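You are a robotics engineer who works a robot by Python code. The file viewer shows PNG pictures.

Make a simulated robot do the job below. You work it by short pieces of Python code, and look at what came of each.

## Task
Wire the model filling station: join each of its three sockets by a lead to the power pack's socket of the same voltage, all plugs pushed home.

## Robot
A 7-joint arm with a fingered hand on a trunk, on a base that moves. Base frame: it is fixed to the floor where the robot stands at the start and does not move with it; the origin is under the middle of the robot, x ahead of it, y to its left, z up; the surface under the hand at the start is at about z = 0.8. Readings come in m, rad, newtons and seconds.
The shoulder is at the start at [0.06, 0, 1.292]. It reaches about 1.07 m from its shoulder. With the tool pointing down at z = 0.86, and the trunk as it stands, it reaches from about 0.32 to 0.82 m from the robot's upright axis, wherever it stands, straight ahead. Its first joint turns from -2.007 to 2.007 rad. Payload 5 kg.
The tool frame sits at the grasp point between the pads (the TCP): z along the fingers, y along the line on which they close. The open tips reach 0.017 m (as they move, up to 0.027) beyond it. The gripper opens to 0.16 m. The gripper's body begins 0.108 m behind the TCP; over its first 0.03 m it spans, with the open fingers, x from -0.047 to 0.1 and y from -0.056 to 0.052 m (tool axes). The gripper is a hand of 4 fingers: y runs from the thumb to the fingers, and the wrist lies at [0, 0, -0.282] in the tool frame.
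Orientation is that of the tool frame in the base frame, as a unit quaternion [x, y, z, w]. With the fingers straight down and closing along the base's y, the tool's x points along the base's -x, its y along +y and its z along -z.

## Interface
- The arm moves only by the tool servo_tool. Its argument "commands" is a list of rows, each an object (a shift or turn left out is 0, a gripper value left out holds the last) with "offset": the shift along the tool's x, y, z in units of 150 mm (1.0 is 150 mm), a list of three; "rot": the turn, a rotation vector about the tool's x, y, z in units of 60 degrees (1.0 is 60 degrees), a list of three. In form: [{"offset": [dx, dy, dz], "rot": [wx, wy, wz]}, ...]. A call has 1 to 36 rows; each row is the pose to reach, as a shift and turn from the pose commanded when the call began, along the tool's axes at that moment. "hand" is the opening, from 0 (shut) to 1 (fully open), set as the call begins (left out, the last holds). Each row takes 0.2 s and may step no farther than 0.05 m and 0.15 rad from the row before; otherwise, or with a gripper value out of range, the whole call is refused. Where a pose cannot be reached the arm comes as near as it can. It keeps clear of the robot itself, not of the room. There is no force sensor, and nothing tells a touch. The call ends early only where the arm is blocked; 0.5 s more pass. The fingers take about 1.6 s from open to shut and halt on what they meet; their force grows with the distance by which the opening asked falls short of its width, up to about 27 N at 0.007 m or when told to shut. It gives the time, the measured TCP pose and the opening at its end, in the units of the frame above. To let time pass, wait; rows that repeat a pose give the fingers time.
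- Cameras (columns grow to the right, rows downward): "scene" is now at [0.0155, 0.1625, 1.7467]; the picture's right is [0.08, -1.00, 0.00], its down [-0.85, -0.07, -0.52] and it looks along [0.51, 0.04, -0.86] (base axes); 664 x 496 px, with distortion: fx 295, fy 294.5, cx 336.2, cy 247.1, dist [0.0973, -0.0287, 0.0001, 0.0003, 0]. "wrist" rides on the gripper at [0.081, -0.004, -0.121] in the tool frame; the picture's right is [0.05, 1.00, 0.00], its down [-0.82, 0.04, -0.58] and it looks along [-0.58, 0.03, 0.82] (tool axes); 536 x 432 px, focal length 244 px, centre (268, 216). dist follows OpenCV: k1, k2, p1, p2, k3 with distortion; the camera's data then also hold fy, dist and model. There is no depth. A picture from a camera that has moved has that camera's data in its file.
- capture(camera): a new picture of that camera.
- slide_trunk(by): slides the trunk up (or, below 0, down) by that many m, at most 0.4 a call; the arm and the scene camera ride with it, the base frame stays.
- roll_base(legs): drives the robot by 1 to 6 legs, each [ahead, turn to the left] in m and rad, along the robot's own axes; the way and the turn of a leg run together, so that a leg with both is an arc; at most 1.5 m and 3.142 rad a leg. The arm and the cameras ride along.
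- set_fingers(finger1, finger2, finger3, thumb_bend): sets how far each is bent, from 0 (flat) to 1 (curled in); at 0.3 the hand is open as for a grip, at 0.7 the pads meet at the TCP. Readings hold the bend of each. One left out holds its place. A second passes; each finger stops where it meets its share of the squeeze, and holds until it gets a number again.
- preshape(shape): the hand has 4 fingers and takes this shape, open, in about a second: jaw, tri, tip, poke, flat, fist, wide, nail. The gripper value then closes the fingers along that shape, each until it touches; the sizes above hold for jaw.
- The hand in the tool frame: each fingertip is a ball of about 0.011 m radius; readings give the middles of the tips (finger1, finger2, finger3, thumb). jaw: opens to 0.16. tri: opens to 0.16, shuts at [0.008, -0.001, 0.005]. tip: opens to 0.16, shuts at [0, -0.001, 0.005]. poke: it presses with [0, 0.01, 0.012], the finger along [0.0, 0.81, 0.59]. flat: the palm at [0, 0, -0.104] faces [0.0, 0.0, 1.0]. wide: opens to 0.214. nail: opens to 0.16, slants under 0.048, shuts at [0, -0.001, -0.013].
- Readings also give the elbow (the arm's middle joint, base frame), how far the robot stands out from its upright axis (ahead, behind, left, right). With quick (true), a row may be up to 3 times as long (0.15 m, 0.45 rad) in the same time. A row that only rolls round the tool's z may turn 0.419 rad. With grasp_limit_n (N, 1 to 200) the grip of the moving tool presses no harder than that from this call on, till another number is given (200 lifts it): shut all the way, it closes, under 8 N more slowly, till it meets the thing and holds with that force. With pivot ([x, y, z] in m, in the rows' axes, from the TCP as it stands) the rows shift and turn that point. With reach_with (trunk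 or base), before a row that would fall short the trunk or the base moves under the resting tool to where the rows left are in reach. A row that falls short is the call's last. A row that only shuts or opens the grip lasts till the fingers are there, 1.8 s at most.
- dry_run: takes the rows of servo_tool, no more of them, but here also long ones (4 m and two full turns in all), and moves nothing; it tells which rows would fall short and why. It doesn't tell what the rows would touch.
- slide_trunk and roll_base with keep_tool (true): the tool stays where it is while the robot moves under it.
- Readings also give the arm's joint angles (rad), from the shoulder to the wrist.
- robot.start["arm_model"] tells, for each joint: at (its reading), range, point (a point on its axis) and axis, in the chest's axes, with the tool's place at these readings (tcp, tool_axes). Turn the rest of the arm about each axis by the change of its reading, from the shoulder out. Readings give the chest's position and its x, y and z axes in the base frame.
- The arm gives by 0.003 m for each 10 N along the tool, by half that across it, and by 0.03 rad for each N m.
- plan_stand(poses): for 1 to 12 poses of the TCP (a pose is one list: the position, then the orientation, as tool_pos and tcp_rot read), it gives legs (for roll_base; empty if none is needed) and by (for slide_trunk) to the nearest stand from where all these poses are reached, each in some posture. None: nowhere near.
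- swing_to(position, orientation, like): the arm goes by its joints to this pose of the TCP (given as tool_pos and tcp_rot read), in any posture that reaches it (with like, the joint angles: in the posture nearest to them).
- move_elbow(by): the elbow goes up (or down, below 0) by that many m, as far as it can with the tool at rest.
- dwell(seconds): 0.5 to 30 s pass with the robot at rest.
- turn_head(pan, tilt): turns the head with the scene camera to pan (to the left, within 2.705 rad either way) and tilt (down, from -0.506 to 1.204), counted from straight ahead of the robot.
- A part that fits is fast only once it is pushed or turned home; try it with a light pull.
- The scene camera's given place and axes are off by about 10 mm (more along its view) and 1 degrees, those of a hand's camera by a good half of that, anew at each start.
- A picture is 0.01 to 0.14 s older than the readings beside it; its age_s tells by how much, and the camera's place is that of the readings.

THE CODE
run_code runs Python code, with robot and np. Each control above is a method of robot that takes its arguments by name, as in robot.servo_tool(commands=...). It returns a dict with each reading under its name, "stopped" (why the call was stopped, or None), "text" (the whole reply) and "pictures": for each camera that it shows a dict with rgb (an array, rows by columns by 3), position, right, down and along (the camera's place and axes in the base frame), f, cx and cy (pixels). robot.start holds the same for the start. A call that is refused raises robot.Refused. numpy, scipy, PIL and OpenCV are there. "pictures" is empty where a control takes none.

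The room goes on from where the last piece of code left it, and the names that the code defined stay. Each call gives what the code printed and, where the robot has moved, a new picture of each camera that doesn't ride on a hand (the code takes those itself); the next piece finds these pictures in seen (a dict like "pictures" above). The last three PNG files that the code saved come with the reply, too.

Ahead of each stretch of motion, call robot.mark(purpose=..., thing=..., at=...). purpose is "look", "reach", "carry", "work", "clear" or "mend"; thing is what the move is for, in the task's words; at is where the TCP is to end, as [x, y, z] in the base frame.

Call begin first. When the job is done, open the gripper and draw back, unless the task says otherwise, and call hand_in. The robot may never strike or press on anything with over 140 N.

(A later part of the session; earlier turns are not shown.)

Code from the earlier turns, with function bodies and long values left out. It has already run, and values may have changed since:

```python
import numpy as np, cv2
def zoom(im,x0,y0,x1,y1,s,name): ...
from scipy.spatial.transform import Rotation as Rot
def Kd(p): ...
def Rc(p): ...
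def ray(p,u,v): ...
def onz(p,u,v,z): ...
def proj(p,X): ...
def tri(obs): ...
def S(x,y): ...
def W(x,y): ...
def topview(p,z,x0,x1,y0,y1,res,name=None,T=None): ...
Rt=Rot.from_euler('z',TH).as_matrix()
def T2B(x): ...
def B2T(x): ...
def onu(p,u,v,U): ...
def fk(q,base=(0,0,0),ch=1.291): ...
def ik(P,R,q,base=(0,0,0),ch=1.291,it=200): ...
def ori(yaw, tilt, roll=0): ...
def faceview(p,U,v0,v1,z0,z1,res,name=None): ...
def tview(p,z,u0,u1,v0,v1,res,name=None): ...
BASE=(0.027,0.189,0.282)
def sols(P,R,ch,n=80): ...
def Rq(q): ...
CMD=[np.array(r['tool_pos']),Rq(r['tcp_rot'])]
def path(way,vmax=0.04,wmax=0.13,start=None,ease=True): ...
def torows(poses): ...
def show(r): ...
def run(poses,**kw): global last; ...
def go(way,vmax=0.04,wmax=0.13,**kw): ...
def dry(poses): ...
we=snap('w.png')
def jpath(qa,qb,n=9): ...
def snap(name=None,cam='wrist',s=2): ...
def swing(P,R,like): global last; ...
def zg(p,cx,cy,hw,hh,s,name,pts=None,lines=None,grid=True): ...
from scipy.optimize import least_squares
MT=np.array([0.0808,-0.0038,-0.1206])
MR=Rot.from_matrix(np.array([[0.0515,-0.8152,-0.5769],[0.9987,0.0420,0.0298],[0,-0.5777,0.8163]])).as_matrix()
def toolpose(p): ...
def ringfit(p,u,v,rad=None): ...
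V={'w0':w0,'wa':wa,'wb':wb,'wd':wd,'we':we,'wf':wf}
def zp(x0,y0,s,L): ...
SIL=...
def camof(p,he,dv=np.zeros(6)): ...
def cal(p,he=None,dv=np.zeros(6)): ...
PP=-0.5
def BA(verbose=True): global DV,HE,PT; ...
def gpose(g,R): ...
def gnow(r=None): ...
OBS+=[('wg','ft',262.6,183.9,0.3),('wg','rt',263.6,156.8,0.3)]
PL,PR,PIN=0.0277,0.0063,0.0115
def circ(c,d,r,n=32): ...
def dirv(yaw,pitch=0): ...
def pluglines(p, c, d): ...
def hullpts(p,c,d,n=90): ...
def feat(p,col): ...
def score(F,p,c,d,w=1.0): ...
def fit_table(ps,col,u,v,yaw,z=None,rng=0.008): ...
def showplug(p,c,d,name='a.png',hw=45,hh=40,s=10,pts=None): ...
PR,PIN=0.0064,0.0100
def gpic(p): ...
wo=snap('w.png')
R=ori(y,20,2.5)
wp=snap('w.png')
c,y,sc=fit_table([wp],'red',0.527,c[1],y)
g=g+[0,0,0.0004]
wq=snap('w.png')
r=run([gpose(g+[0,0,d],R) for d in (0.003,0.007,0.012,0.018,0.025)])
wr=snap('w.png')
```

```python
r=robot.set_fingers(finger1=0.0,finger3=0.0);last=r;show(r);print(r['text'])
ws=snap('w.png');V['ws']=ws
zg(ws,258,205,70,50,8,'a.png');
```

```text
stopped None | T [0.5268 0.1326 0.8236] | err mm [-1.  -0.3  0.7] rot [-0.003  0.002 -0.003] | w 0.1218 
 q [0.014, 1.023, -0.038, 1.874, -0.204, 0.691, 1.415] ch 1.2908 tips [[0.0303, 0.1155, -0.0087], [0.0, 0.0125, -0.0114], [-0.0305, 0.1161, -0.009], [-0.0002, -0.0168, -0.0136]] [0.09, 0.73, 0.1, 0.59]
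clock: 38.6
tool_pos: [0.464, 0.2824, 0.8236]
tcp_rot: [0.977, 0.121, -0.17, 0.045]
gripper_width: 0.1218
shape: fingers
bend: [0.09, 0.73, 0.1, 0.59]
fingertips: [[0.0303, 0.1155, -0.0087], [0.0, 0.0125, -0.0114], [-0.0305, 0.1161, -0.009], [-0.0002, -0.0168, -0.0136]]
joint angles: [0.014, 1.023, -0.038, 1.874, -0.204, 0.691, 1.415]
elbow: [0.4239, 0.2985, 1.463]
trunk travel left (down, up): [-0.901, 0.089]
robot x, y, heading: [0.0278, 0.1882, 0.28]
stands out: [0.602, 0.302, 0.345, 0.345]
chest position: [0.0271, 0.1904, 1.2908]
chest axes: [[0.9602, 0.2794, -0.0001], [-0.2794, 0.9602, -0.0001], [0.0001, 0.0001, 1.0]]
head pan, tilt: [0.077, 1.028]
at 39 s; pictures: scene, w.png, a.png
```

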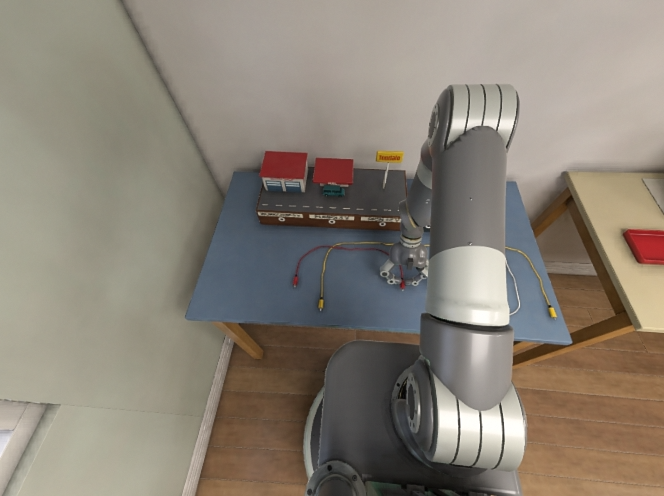

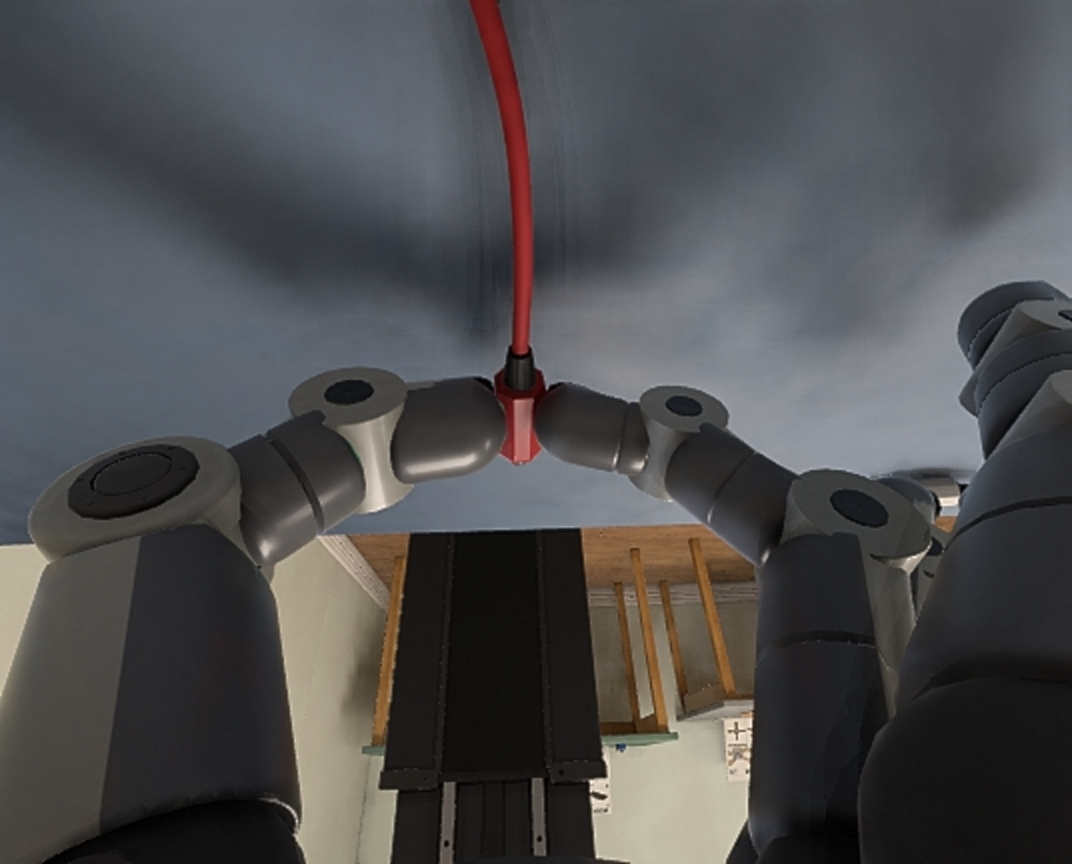

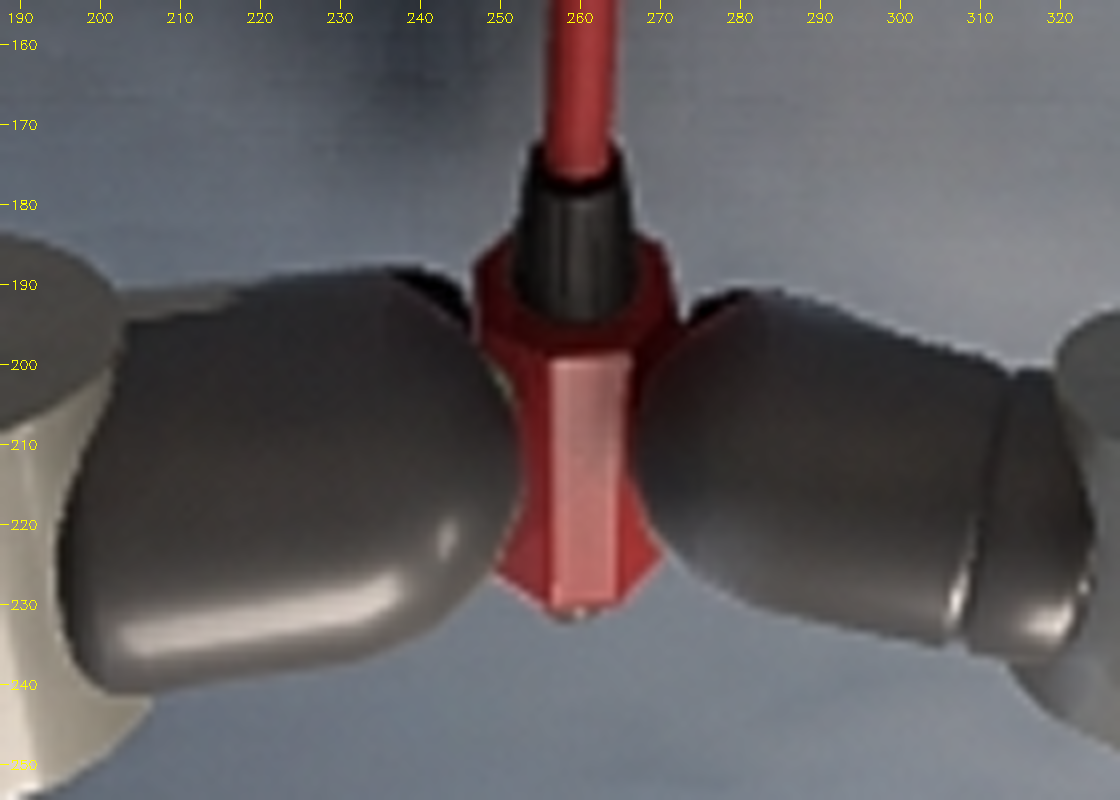

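```python
def toolcam(p):
    q=dict(p);Rm=MR@Rot.from_rotvec(HE[3:6]).as_matrix()
    q.update(position=MT+HE[:3],right=Rm[:,0],down=Rm[:,1],along=Rm[:,2],cx=p['cx']+PP,cy=p['cy']+PP);return q
def dtool(tilt,yaw):
    t,y=np.radians([tilt,yaw]);return np.array([-np.cos(t)*np.cos(y),np.sin(y),np.sin(t)*np.cos(y)])
def inhand(p,A,B,h=0.0089,sh=0.0006,verbose=True,Rtop=0.0066):
    # A, B: rear and front ends of the body's top line (middle between its sides), in px
    q=toolcam(p);tips=p['tips'];m=(tips[1]+tips[3])/2
    def f(x):
        c=x[:3];d=dtool(x[3],x[4]);v=q['position']-c;up=v-d*(v@d);up/=np.linalg.norm(up)
        P=proj(q,np.array([c-d*PL/2+up*Rtop,c+d*PL/2+up*Rtop]))
        w=c-m;w=w-d*(w@d)
        return np.r_[(P-np.array([A,B])).ravel()/0.3,(np.hypot(w[0],w[2])-h)/sh]
    s=least_squares(f,[-0.004,-0.001,-0.003,15,0],x_scale=[1e-3]*3+[1,1]);x=s.x
    c=x[:3];d=dtool(x[3],x[4])
    if verbose:print('c',c,'tilt,yaw',x[3:],'tip',c+d*(PL/2+PIN),'front ahead of balls',(c+d*PL/2-m)@d)
    return c,d
wp2=dict(wp);wp2['tips']=np.array([[0,0,0],[0,0.012,-0.0123],[0,0,0],[0,-0.0177,-0.0143]])
inhand(wp2,(263.4,204.6),(261.3,233.7),h=0.0083,Rtop=0.0069)
ct,dt=inhand(ws,(259.6,199.0),(259.8,230.5),Rtop=0.0064)
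UF=0.757
def orient(dt,roll,pitch=0,yaw=0):
    # tool orientation that points the plug along the table's forward axis
    y=np.array([0,1.,0]);y=y-dt*(y@dt);y/=np.linalg.norm(y)
    Bt=np.stack([dt,y,np.cross(dt,y)],1)
    Wb=Rt@Rot.from_euler('ZYX',np.radians([yaw+FY,-pitch,roll])).as_matrix()
    return Wb@Bt.T
FY=-0.6
def tippose(X,R,ct,dt): return (T2B(X)-R@(ct+dt*(PL/2+PIN)),R)
def clear(P,R,tips):
    pts={'f3':tips[2],'f1':tips[0],'palm':[-0.047,-0.056,-0.108],'thk':[0,-0.047,-0.015],'thk2':[0,-0.078,-0.045],'cam':[0.1,-0.02,-0.105]}
    for k,v in pts.items():print(' ',k,B2T(P+R@np.array(v)))
R3=orient(dt,30);P3,_=tippose([UF+0.01,0.026,0.8378],R3,ct,dt)
clear(P3,R3,[[0.03,0.125,-0.015],0,[-0.03,0.125,-0.015]])
Ppre,_=tippose([UF-0.045,0.026,0.856],R3,ct,dt)
ss=sols(Ppre,R3,1.291);print(ss)
Pl,_=gpose([0.535,0.128,0.885],R)
ql,e=ik(Pl,R,last['joint angles'],BASE);print(ql)
jpath(ql,ss[1],11)
```

```text
c [-0.0035  0.0008 -0.0032] tilt,yaw [20.0839 -0.4576] tip [-0.0259  0.0006  0.005 ] front ahead of balls 0.020572735759577222
c [-0.0018 -0.0011 -0.0026] tilt,yaw [18.0558  1.6216] tip [-0.0245 -0.0004  0.0048] front ahead of balls 0.018590316174018347
  f3 [0.7707 0.1243 0.9183]
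  f1 [0.7138 0.1356 0.903 ]
  palm [ 0.7508 -0.0787  0.9091]
  thk [ 0.7358 -0.0189  0.8247]
  thk2 [ 0.7252 -0.0596  0.834 ]
  cam [ 0.6136 -0.0185  0.8872]
[array([ 0.521 ,  1.0709, -0.    ,  1.7145,  0.9365,  0.7732,  3.0684]), array([ 0.521 ,  1.0708, -0.    ,  1.7148, -1.8029, -0.7732,  0.328 ])]
[ 0.0199  0.8955 -0.0415  1.924  -0.232   0.7798  1.3743]
[0.532 0.128 0.877] z [-0.34 -0.03 -0.94] yaw 177 spare [0.532 0.003 0.897]
[0.572 0.078 0.863] z [-0.21 -0.12 -0.97] yaw -167 spare [ 0.605 -0.041  0.887]
[0.613 0.038 0.855] z [-0.07 -0.18 -0.98] yaw -150 spare [ 0.677 -0.066  0.885]
[0.653 0.009 0.85 ] z [ 0.07 -0.2  -0.98] yaw -133 spare [ 0.743 -0.07   0.888]
[ 0.689 -0.008  0.849] z [ 0.2  -0.18 -0.96] yaw -116 spare [ 0.795 -0.056  0.895]
[ 0.717 -0.016  0.849] z [ 0.31 -0.12 -0.94] yaw -98 spare [ 0.83  -0.028  0.904]
[ 0.736 -0.014  0.85 ] z [ 0.39 -0.02 -0.92] yaw -81 spare [0.844 0.009 0.912]
[ 0.744 -0.006  0.851] z [ 0.43  0.09 -0.9 ] yaw -63 spare [0.835 0.05  0.918]
[0.738 0.006 0.852] z [ 0.44  0.22 -0.87] yaw -46 spare [0.804 0.087 0.923]
[0.719 0.018 0.853] z [ 0.4   0.34 -0.85] yaw -28 spare [0.753 0.115 0.926]
[0.687 0.029 0.854] z [ 0.31  0.46 -0.83] yaw -11 spare [0.687 0.13  0.929]
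at 39 s; pictures: none, as the robot has not moved
```

```python
from scipy.interpolate import PchipInterpolator
def smooth(keys,posef,vmax=0.04,wmax=0.135):
    # keys: rows of parameters; posef maps a row to (P,R)
    K=np.array(keys,float);Q=[posef(k) for k in K]
    def dist(a,b): return max(np.linalg.norm(a[0]-b[0])/vmax,Rot.from_matrix(a[1]@b[1].T).magnitude()/wmax,1e-4)
    s=np.r_[0,np.cumsum([dist(a,b) for a,b in zip(Q[:-1],Q[1:])])]
    sp=PchipInterpolator(s,K);t=np.linspace(0,s[-1],300);D=[posef(k) for k in sp(t)]
    a=np.r_[0,np.cumsum([dist(x,y) for x,y in zip(D[:-1],D[1:])])]
    n=int(np.ceil(a[-1]));w=np.ones(n+1);w[0]=0.55;w[-1]=0.45
    return [posef(sp(np.interp(x,a,t))) for x in np.cumsum(w)/w.sum()*a[-1]]
def plugpose(k):
    # k: plug middle u,v,z, yaw, roll, pitch
    R=orient(dt,k[4],k[5],k[3]-FY);return (T2B(k[:3])-R@ct,R)
def plugkey():
    P,R=CMD;d=B2T(R@dt);yaw=np.degrees(np.arctan2(d[1],d[0]));pit=np.degrees(np.arcsin(d[2]))
    rl=np.degrees(Rot.from_matrix(R@orient(dt,0,pit,yaw-FY).T).as_rotvec()@(R@dt))
    return np.r_[B2T(P+R@ct),yaw,rl,pit]
def simulate(poses,every=3):
    q=np.array(last['joint angles'])
    for i,(P,R) in enumerate(poses):
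        q,e=ik(P,R,q,BASE,last['chest position'][2])
        if i%every==0 or i==len(poses)-1: print(i,np.round(q,2),np.round(B2T(P),3),'f3',np.round(B2T(P+R@[-0.03,0.125,-0.015]),3),'f1',np.round(B2T(P+R@[0.03,0.125,-0.015]),3))
k0=plugkey();print(k0);k0[3]%=360
keys=[k0,[0.528,0.128,0.865,195,3,0],[0.545,0.09,0.88,250,6,0],[0.60,0.045,0.875,310,16,0],[0.66,0.028,0.856,350,27,0],[0.688,0.026,0.848,360+FY,30,0]]
ps=smooth(keys,plugpose);print(len(ps));simulate(ps);dry(ps)
```

```text
[  0.527    0.1342   0.8259 179.1135   2.4455   2.0124]
25
0 [-0.    0.98 -0.04  1.91 -0.24  0.68  1.39] [0.528 0.132 0.836] f3 [0.508 0.007 0.865] f1 [0.565 0.008 0.846]
3 [-0.08  0.89 -0.07  2.   -0.41  0.62  1.24] [0.531 0.121 0.868] f3 [ 0.56  -0.001  0.899] f1 [0.613 0.022 0.88 ]
6 [-0.15  0.85 -0.12  2.08 -0.59  0.5   1.12] [0.538 0.106 0.875] f3 [0.612 0.005 0.908] f1 [0.652 0.046 0.89 ]
9 [-0.26  0.84 -0.23  2.17 -0.78  0.28  1.07] [0.548 0.089 0.877] f3 [0.654 0.025 0.914] f1 [0.675 0.078 0.896]
12 [-0.52  0.93 -0.56  2.26 -0.87 -0.17  1.1 ] [0.564 0.072 0.876] f3 [0.684 0.054 0.919] f1 [0.684 0.111 0.901]
15 [-0.63  1.11 -0.8   2.3  -0.64 -0.69  0.86] [0.586 0.055 0.874] f3 [0.702 0.083 0.926] f1 [0.681 0.136 0.908]
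18 [-0.49  1.2  -0.85  2.24 -0.59 -1.1   0.61] [0.612 0.042 0.87 ] f3 [0.705 0.109 0.931] f1 [0.666 0.151 0.914]
21 [-0.29  1.28 -0.85  2.03 -0.71 -1.39  0.48] [0.643 0.033 0.859] f3 [0.702 0.122 0.932] f1 [0.651 0.149 0.916]
24 [-0.13  1.37 -0.83  1.7  -0.87 -1.57  0.51] [0.687 0.029 0.846] f3 [0.716 0.124 0.928] f1 [0.659 0.135 0.913]
every row is in reach
fingertips at the last pose, as now bent (base frame): [[0.592, 0.32, 0.904], [0.643, 0.235, 0.862], [0.65, 0.326, 0.919], [0.649, 0.209, 0.849]]
at 39 s; pictures: scene
```

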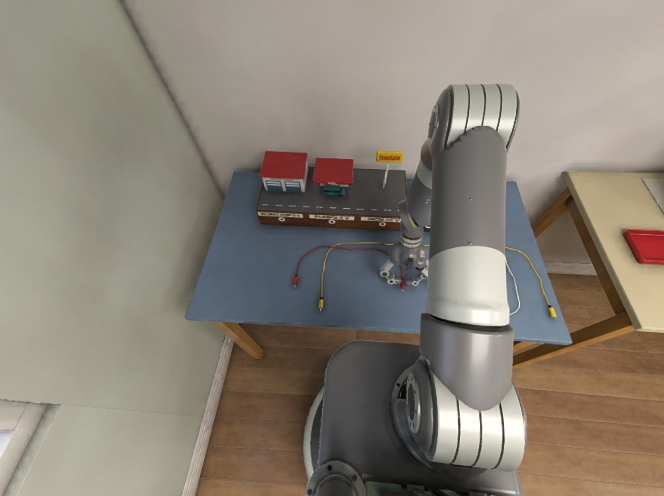

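```python
r=run(ps)
wt=snap('w.png');V['wt']=wt
zg(wt,258,220,70,50,8,'a.png',pts=proj(cal(wt),np.array([PT['3'],PT['6']])));
```

```text
stopped None | T [0.6871 0.0293 0.8455] | err mm [-0.   0.8 -0.5] rot [ 0.001 -0.002  0.003] | w 0.1235 
 q [-0.115, 1.367, -0.819, 1.7, -0.883, -1.557, 0.496] ch 1.2929 tips [[0.03, 0.1176, -0.01], [0.0001, 0.0125, -0.0113], [-0.0307, 0.1178, -0.0098], [-0.0002, -0.0168, -0.0136]] [0.08, 0.73, 0.08, 0.59]
at 44 s; pictures: scene, w.png, a.png
```

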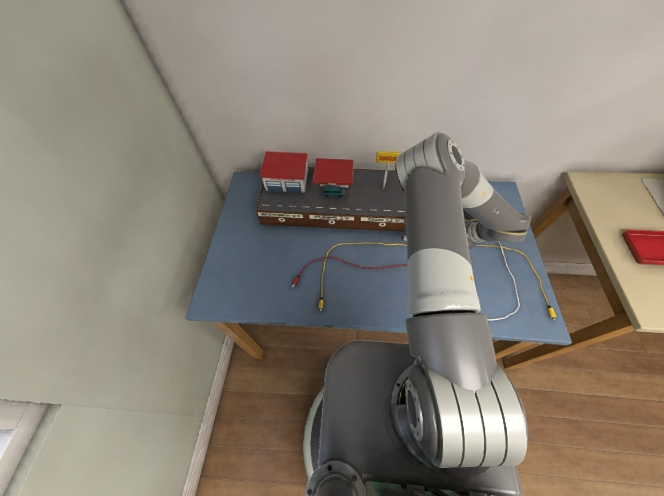

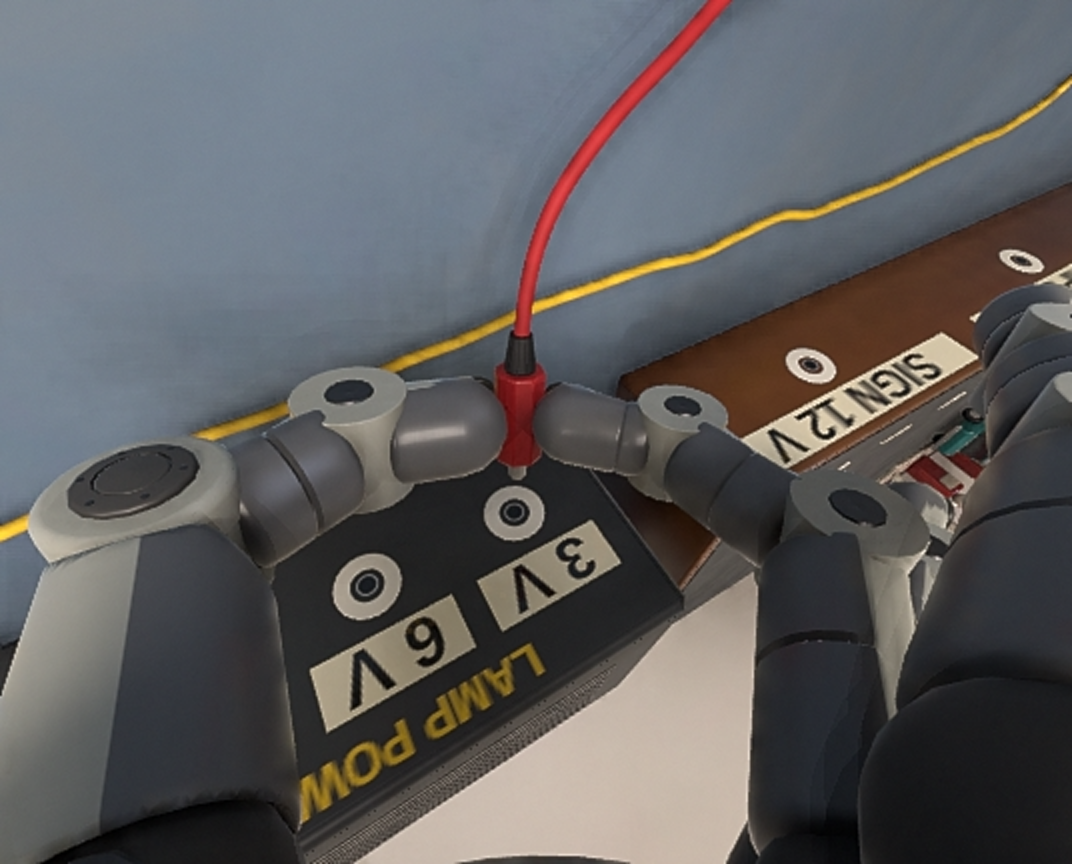

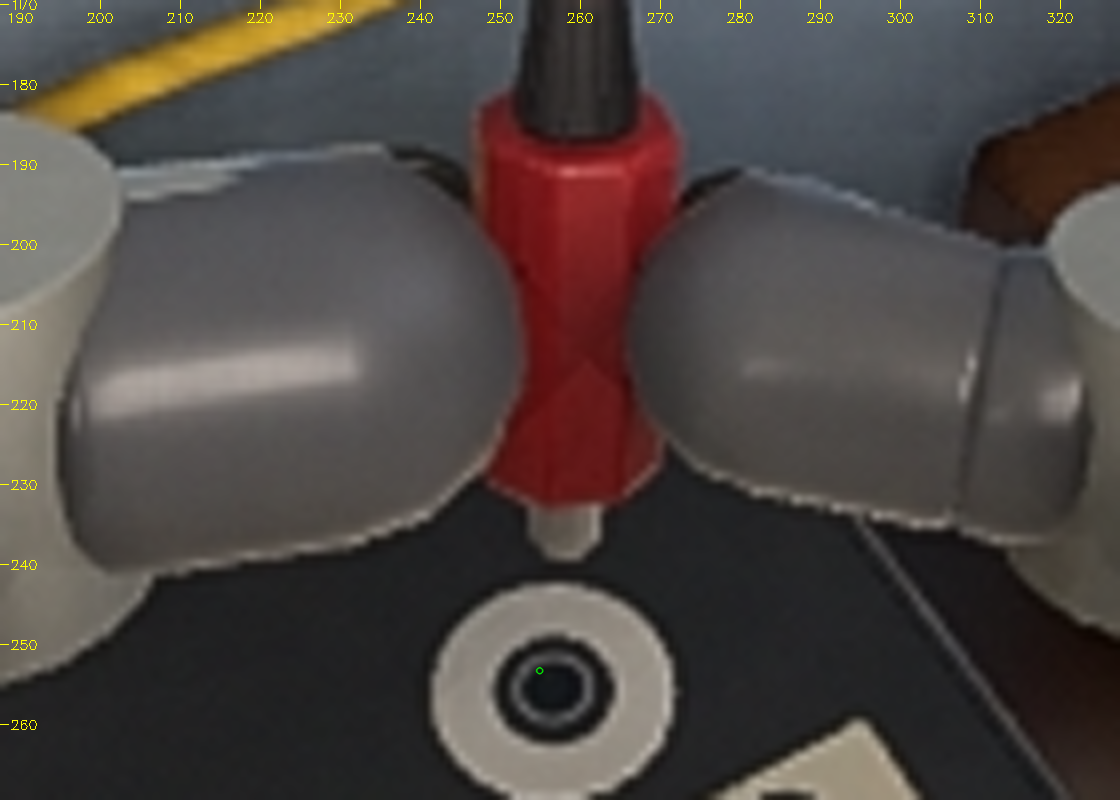

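```python
for vn,n,u,v,rad in [('wt','3',256.7,255.8,20),('wt','6',183,293,23),('wt','S',405,183,16),('wt','P',510,130.5,14)]:
    c_,e=ringfit(V[vn],u,v,rad);print(vn,n,c_,e);OBS.append((vn,n,c_[0],c_[1],0.25))
OBS.append(('wd','P',404.13,218.0,0.3))
OBS+=[('wi','ft',264.5,206.3,0.3),('wi','rt',265.7,181.4,0.3)]
SIL.append(('wt',3,zp(188,170,8,[(440,187),(480,225),(508,275),(522,330),(524,375),(510,430),(480,475),(440,510)])))
SIL.append(('wt',1,zp(188,170,8,[(700,195),(665,230),(640,275),(628,325),(633,380),(655,425),(700,470),(745,490)])))
BA()
q=cal(wt,dv=DV['wt'])
for n,u,v in [('pack top L',341,302),('station top R',341,294),('station bot R',310.5,188)]:
    print(n,onu(q,u,v,B2T(PT['3'])[0]))
q=cal(we,dv=DV['we'])
for n,u,v in [('pack top L',207,252),('station top R',236,241),('station bot R',239.5,202),('pack bot L',216,203)]:
    print(n,onu(q,u,v,B2T(PT['3'])[0]))
zg(wt,325,290,40,30,10,'b.png');
ct,dt=inhand(wt,(259.8,191.0),(258.8,232.8),Rtop=0.0064,h=0.0092)
zg(wt,258,210,45,50,9,'a.png',lines=pluglines(toolcam(wt),ct,dt));
```

```text
wt 3 [256.5635 256.2927] [27.5 30.7]
wt 6 [183.1898 292.9237] [30.7 37.1]
wt S [404.9723 182.4323] [16.2 26.5]
wt P [510.2417 130.1395] [ 9.8 23.4]
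sil wf 3 [-0.1  0.   0.2  0.  -0.2 -0.3 -0.1  0. ]
sil wf 1 [ 0.1 -0.2 -0.6 -0.6 -0.7 -0.8 -0.6]
sil wt 3 [ 0.1  0.  -0.1 -0.2 -0.1 -0.1 -0.3 -0.5]
sil wt 1 [ 0.8  0.4 -0.  -0.2 -0.4 -0.6 -0.7 -0.7]
cost 13.311039581747323 HE [-0.0089  0.0026  0.0043  0.0014  0.006   0.006 ] sd [0.0006 0.0005 0.0006 0.0023 0.0023 0.0026] r [0.0103 0.0128]
12 [ 0.7554 -0.1538  0.8412] [0.0015 0.001  0.0014]
3 [0.7574 0.0256 0.841 ] [0.001  0.0007 0.0008]
6 [ 0.7563 -0.0339  0.8416] [0.0012 0.0007 0.0008]
9 [ 0.756  -0.0939  0.8414] [0.0015 0.0009 0.0017]
P [0.7604 0.3857 0.84  ] [0.0013 0.0015 0.001 ]
S [0.7592 0.1957 0.8404] [0.0008 0.0008 0.0008]
ft [0.5132 0.1279 0.8106] [0.0005 0.0004 0.0007]
rt [0.541  0.1282 0.8106] [0.0005 0.0003 0.0007]
pack top L [0.7574 0.0609 0.9018]
station top R [0.7574 0.0646 0.8973]
station bot R [0.7574 0.106  0.8017]
pack top L [0.7574 0.0643 0.9019]
station top R [0.7574 0.1078 0.8827]
station bot R [0.7574 0.1074 0.8023]
pack bot L [0.7574 0.0653 0.8038]
c [-0.0017 -0.001  -0.0032] tilt,yaw [2.401  0.6172] tip [-0.0256 -0.0007 -0.0022] front ahead of balls 0.015933206817432825
at 44 s; pictures: b.png, a.png
```

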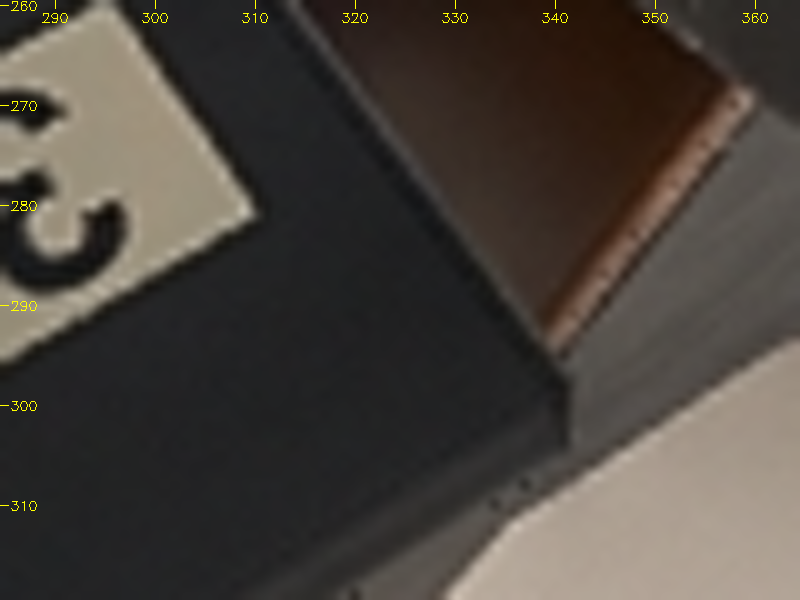

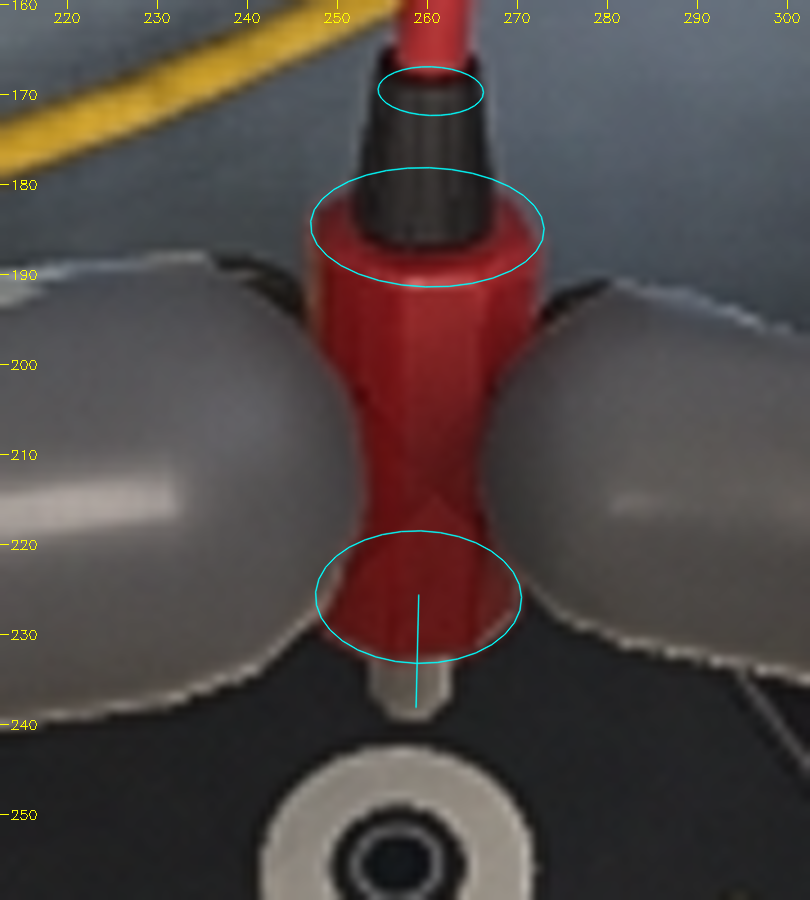

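```python
UF=0.7574
Xs=onu(cal(wt),256.56,256.29,UF);print(Xs,DV['wt'])
R3=orient(dt,26,-2)
P3,_=tippose(Xs+[0.01,0,0],R3,ct,dt);clear(P3,R3,last['fingertips'])
tgt=tippose(Xs+[-0.010,0,0],R3,ct,dt)
ps=path([tgt],vmax=0.012,wmax=0.07);simulate(ps,10)
r=run(ps)
wu=snap('w.png');V['wu']=wu
def overlay(p,Xs,name='a.png'):
    q=cal(p);L=pluglines(toolcam(p),ct,dt)
    tip=q['TP']+q['TR']@(ct+dt*(PL/2+PIN));tt=B2T(tip)
    foot=T2B([Xs[0],tt[1],tt[2]])
    print('tip',tt,'socket',Xs,'diff mm',np.round((Xs-tt)*1000,1))
    zg(p,258,222,45,50,9,name,lines=L,pts=proj(q,np.array([T2B(Xs),foot])))
overlay(wu,Xs)
```

```text
[0.7574 0.0254 0.8416] [-0.0002  0.     -0.0004 -0.0002  0.0003  0.0002]
  f3 [0.7766 0.1284 0.9003]
  f1 [0.716  0.1305 0.9005]
  palm [ 0.7853 -0.0713  0.9125]
  thk [ 0.74   -0.0208  0.8329]
  thk2 [ 0.7385 -0.0617  0.8463]
  cam [ 0.6397 -0.032   0.9259]
0 [-0.12  1.37 -0.83  1.67 -0.92 -1.55  0.54] [0.691 0.028 0.845] f3 [0.72  0.125 0.926] f1 [0.663 0.135 0.913]
5 [-0.11  1.46 -0.88  1.32 -1.19 -1.62  0.92] [0.722 0.028 0.84 ] f3 [0.756 0.133 0.908] f1 [0.696 0.135 0.908]
stopped None | T [0.7215 0.0272 0.8406] | err mm [-0.4 -0.9  0.6] rot [-0.003  0.002  0.   ] | w 0.1235 
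 q [-0.105, 1.456, -0.881, 1.318, -1.204, -1.613, 0.92] ch 1.2929 tips [[0.03, 0.1176, -0.01], [0.0001, 0.0125, -0.0113], [-0.0307, 0.1178, -0.0098], [-0.0002, -0.0168, -0.0136]] [0.08, 0.73, 0.08, 0.59]
tip [0.7452 0.0245 0.8424] socket [0.7574 0.0254 0.8416] diff mm [12.2  1.  -0.8]
at 46 s; pictures: scene, w.png, a.png
```

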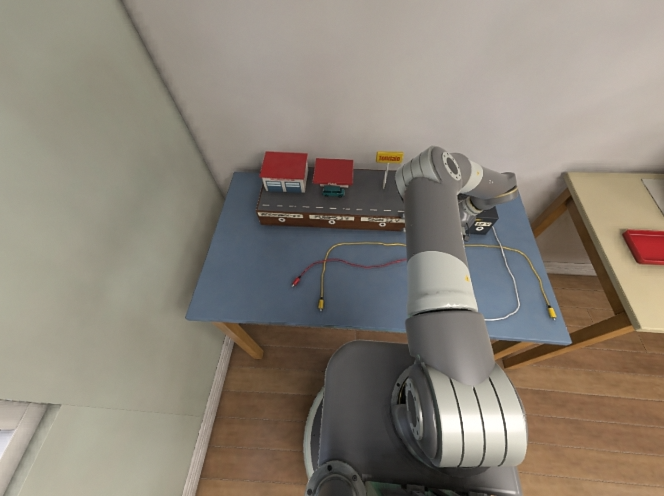

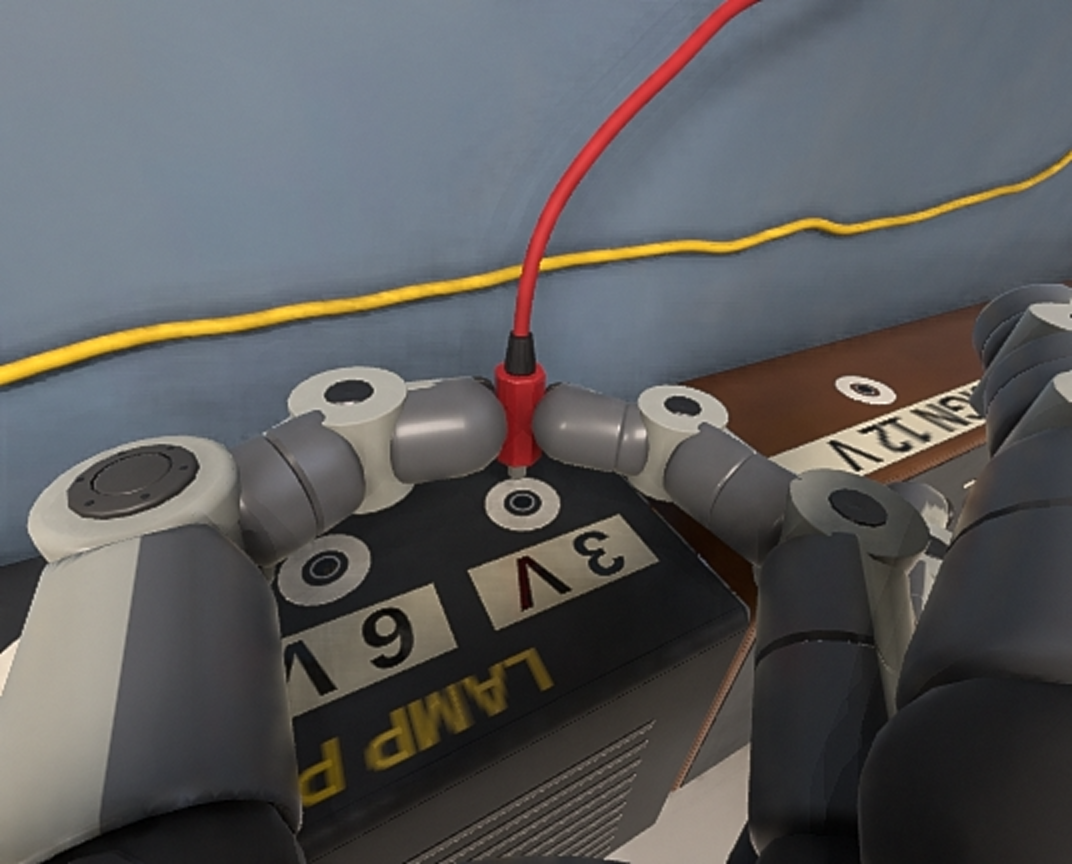

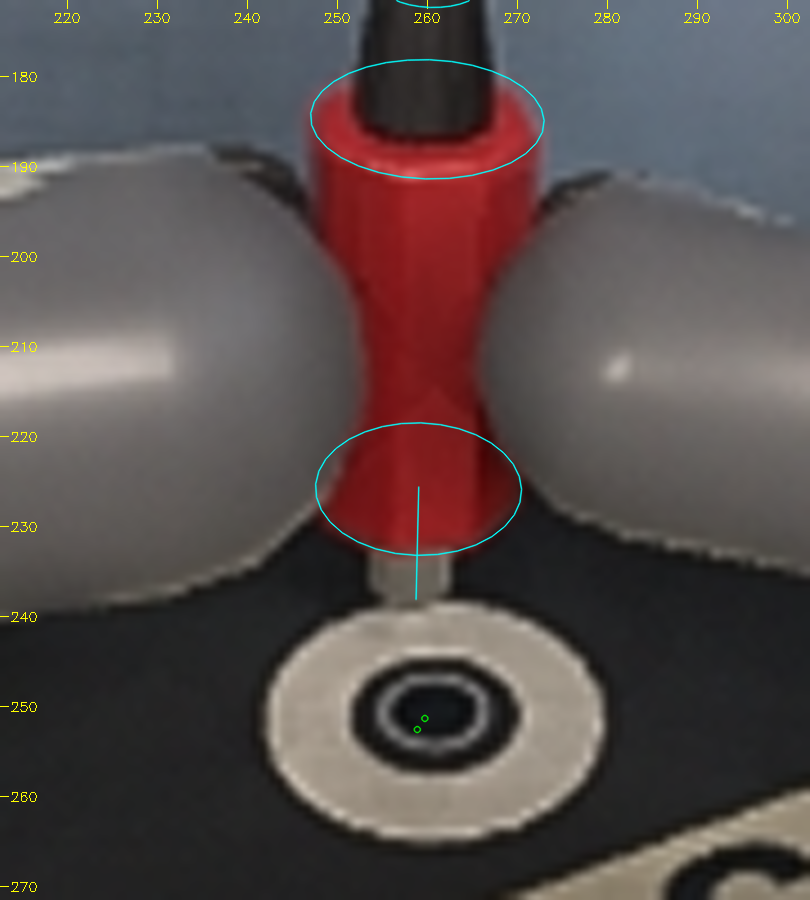

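```python
c_,e=ringfit(wu,260.8,251.3,24);print(c_,e)
ct=ct+[0,-0.0003,0]
def tipof(p):
    q=cal(p);return B2T(q['TP']+q['TR']@(ct+dt*(PL/2+PIN)))
Xs=onu(cal(wu),c_[0],c_[1],UF);df=Xs-tipof(wu);print(Xs,df)
ax=np.array([np.cos(np.radians(FY)),np.sin(np.radians(FY)),0])
Pc,Rcm=CMD
lat=df-ax*df[0]
P0=Pc+T2B(lat+ax*0.011)   # commanded pose with the pin's tip at the face
robot.mark(purpose='work',thing='push the red plug into the 3 V socket',at=(P0+T2B(ax*0.011)).tolist())
def at(d): return (P0+T2B(ax*d),Rcm)
r=run([at(d) for d in (-0.006,-0.002,0.002,0.005)])
wv=snap('w.png');V['wv']=wv
overlay(wv,Xs)
```

```text
[260.8598 251.557 ] [27.1 37.8]
[0.7574 0.026  0.8422] [ 0.0122  0.0018 -0.0001]
stopped None | T [0.7378 0.0302 0.8397] | err mm [-0.1  0.4 -0.2] rot [-0.003  0.002  0.001] | w 0.1235 
 q [-0.094, 1.477, -0.887, 1.25, -1.197, -1.627, 0.972] ch 1.2927 tips [[0.03, 0.1176, -0.01], [0.0001, 0.0125, -0.0113], [-0.0307, 0.1178, -0.0098], [-0.0002, -0.0168, -0.0136]] [0.08, 0.73, 0.08, 0.59]
tip [0.7626 0.0262 0.84  ] socket [0.7574 0.026  0.8422] diff mm [-5.2 -0.2  2.2]
at 47 s; pictures: scene, w.png, a.png
```

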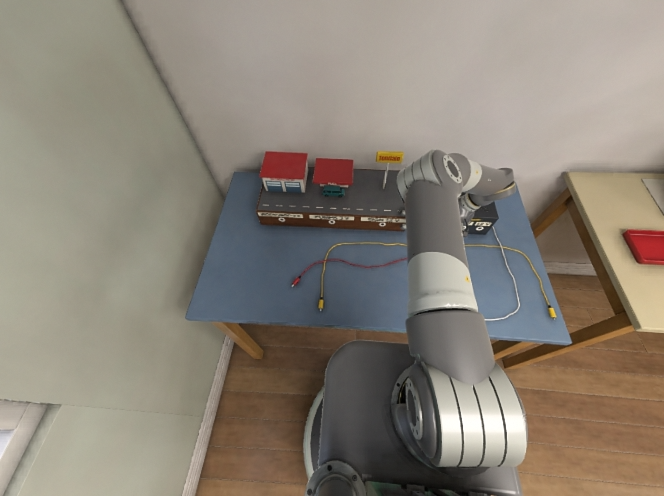

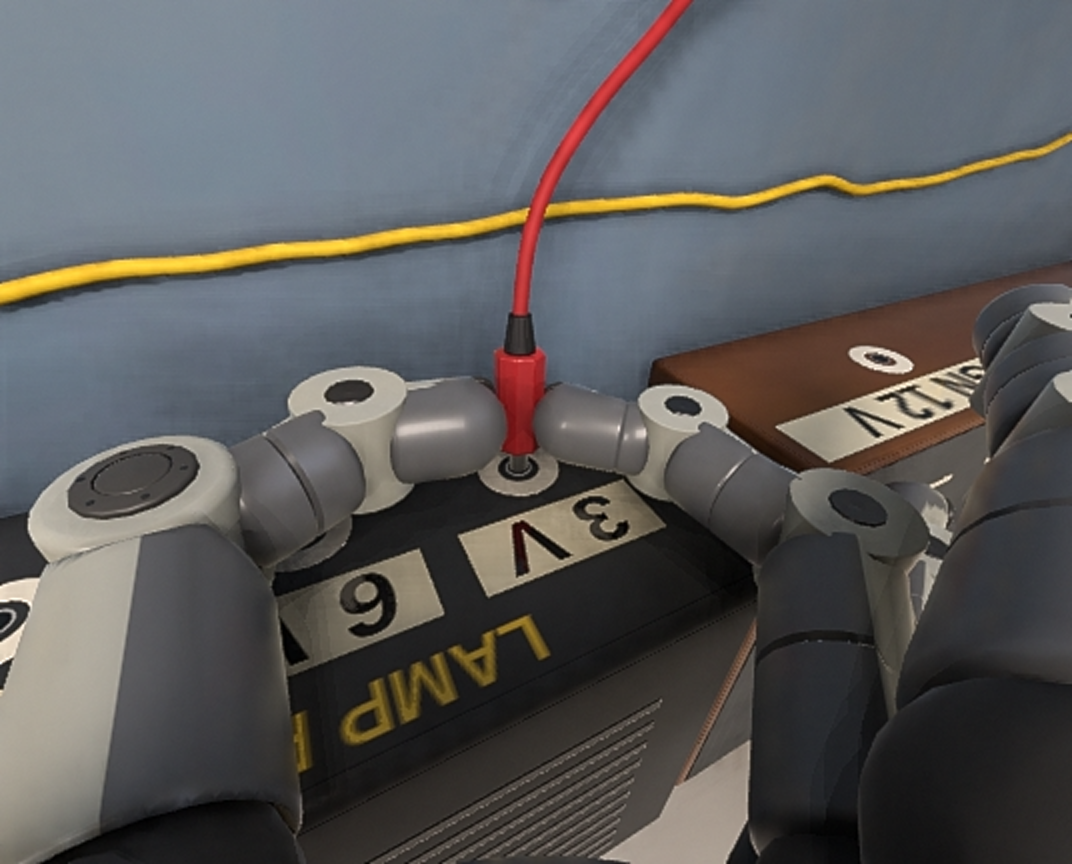

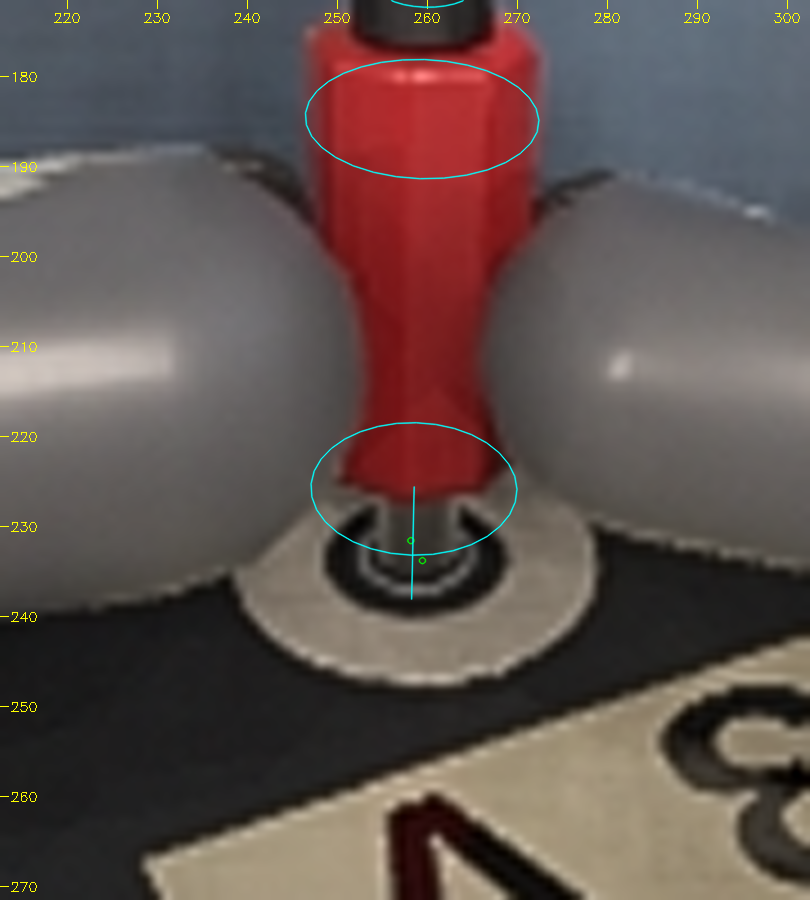

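```python
ct0,dt0=ct.copy(),dt.copy()
ct,dt=inhand(wv,(259.3,180.0),(258.8,226.8),Rtop=0.0064,h=0.0092)
overlay(wv,Xs)
zg(wv,259,225,25,25,18,'b.png');
print(last['text'])
```

```text
c [ 0.0029 -0.0013 -0.0031] tilt,yaw [-3.4536  1.2567] tip [-0.0209 -0.0008 -0.0045] front ahead of balls 0.010368853495254706
tip [0.7579 0.0256 0.8422] socket [0.7574 0.026  0.8422] diff mm [-0.5  0.4 -0. ]
clock: 47.1
tool_pos: [0.6959, 0.247, 0.8397]
tcp_rot: [-0.127, 0.966, 0.221, -0.031]
gripper_width: 0.1235
shape: fingers
bend: [0.08, 0.73, 0.08, 0.59]
fingertips: [[0.03, 0.1176, -0.01], [0.0001, 0.0125, -0.0113], [-0.0307, 0.1178, -0.0098], [-0.0002, -0.0168, -0.0136]]
joint angles: [-0.094, 1.477, -0.887, 1.25, -1.197, -1.627, 0.972]
elbow: [0.4574, 0.3224, 1.3035]
joints allow a turn about the tool's z of: [1.92, -4.363]
trunk travel left (down, up): [-0.901, 0.089]
robot x, y, heading: [0.0277, 0.1882, 0.28]
stands out: [0.722, 0.302, 0.345, 0.345]
chest position: [0.0272, 0.1895, 1.2927]
chest axes: [[0.9602, 0.2794, -0.0001], [-0.2794, 0.9602, -0.0001], [0.0001, 0.0001, 1.0]]
head pan, tilt: [0.077, 1.028]
at 47 s; pictures: a.png, b.png
```

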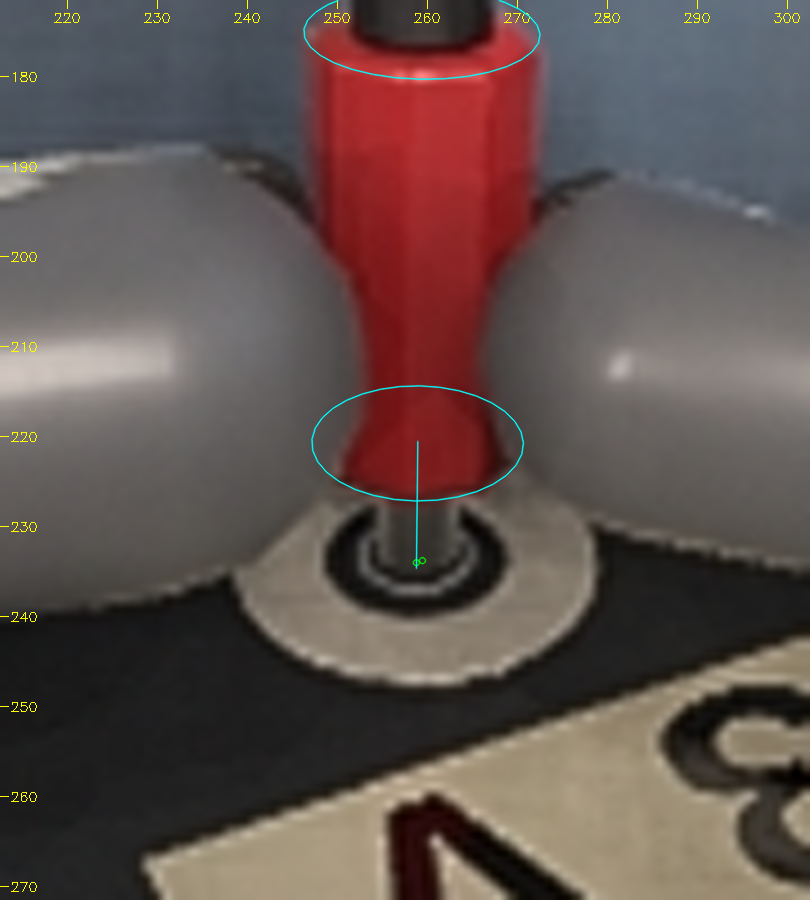

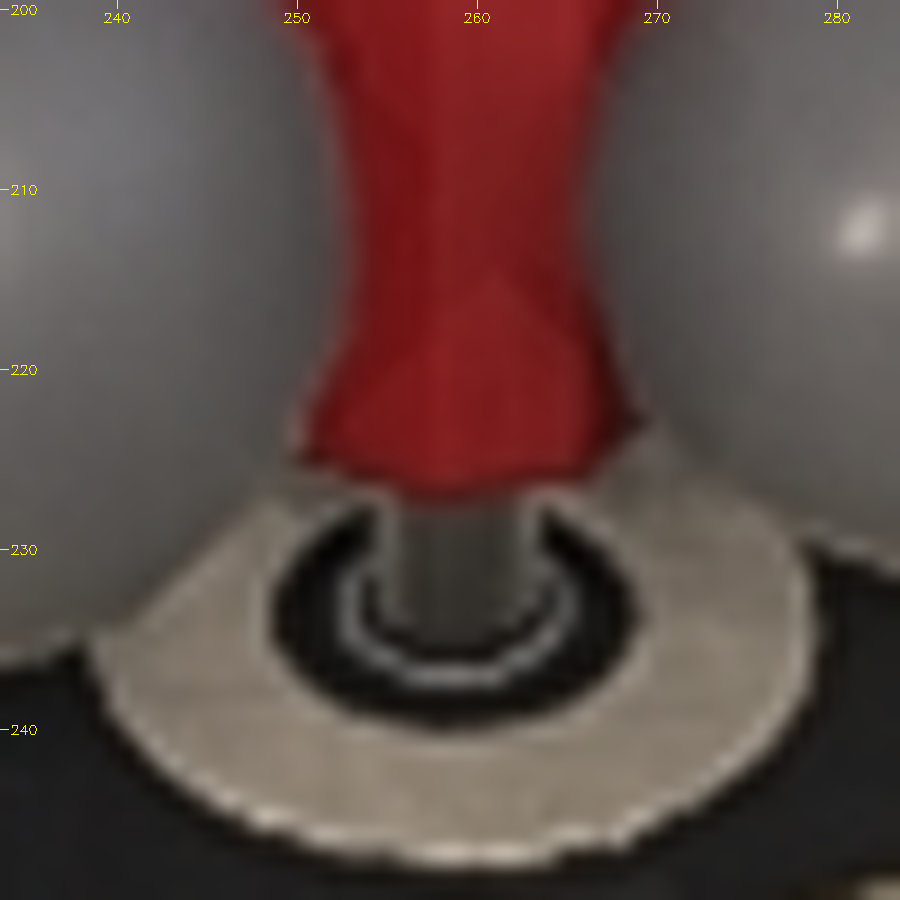

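```python
robot.mark(purpose='mend',thing='red plug: firmer pinch to push it home',at=CMD[0].tolist())
r=run([tuple(CMD)]*4,hand=0.0,grasp_limit_n=200)
print(r['text'])
ww=snap('w.png');V['ww']=ww
overlay(ww,Xs)
```

```text
stopped None | T [0.7368 0.0297 0.8402] | err mm [-1.1 -0.1  0.3] rot [ 0.003  0.001 -0.001] | w 0.0024 
 q [-0.091, 1.475, -0.883, 1.248, -1.196, -1.63, 0.97] ch 1.2927 tips [[0.0298, 0.1022, 0.0011], [0.0001, 0.0125, -0.0113], [-0.0297, 0.1107, -0.005], [0.0, -0.0174, -0.013]] [0.21, 0.74, 0.14, 0.59]
clock: 48.3
tool_pos: [0.6951, 0.2463, 0.8402]
tcp_rot: [-0.126, 0.966, 0.224, -0.031]
gripper_width: 0.0024
shape: nail
bend: [0.21, 0.74, 0.14, 0.59]
fingertips: [[0.0298, 0.1022, 0.0011], [0.0001, 0.0125, -0.0113], [-0.0297, 0.1107, -0.005], [0.0, -0.0174, -0.013]]
joint angles: [-0.091, 1.475, -0.883, 1.248, -1.196, -1.63, 0.97]
elbow: [0.4585, 0.318, 1.3075]
joints allow a turn about the tool's z of: [1.92, -4.363]
trunk travel left (down, up): [-0.901, 0.089]
robot x, y, heading: [0.0278, 0.1882, 0.28]
stands out: [0.722, 0.302, 0.345, 0.345]
chest position: [0.0269, 0.1894, 1.2927]
chest axes: [[0.9602, 0.2794, 0.0001], [-0.2794, 0.9602, -0.0001], [-0.0002, 0.0001, 1.0]]
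head pan, tilt: [0.077, 1.028]
tip [0.7588 0.0258 0.8429] socket [0.7574 0.026  0.8422] diff mm [-1.4  0.2 -0.7]
at 48 s; pictures: scene, w.png, a.png
```

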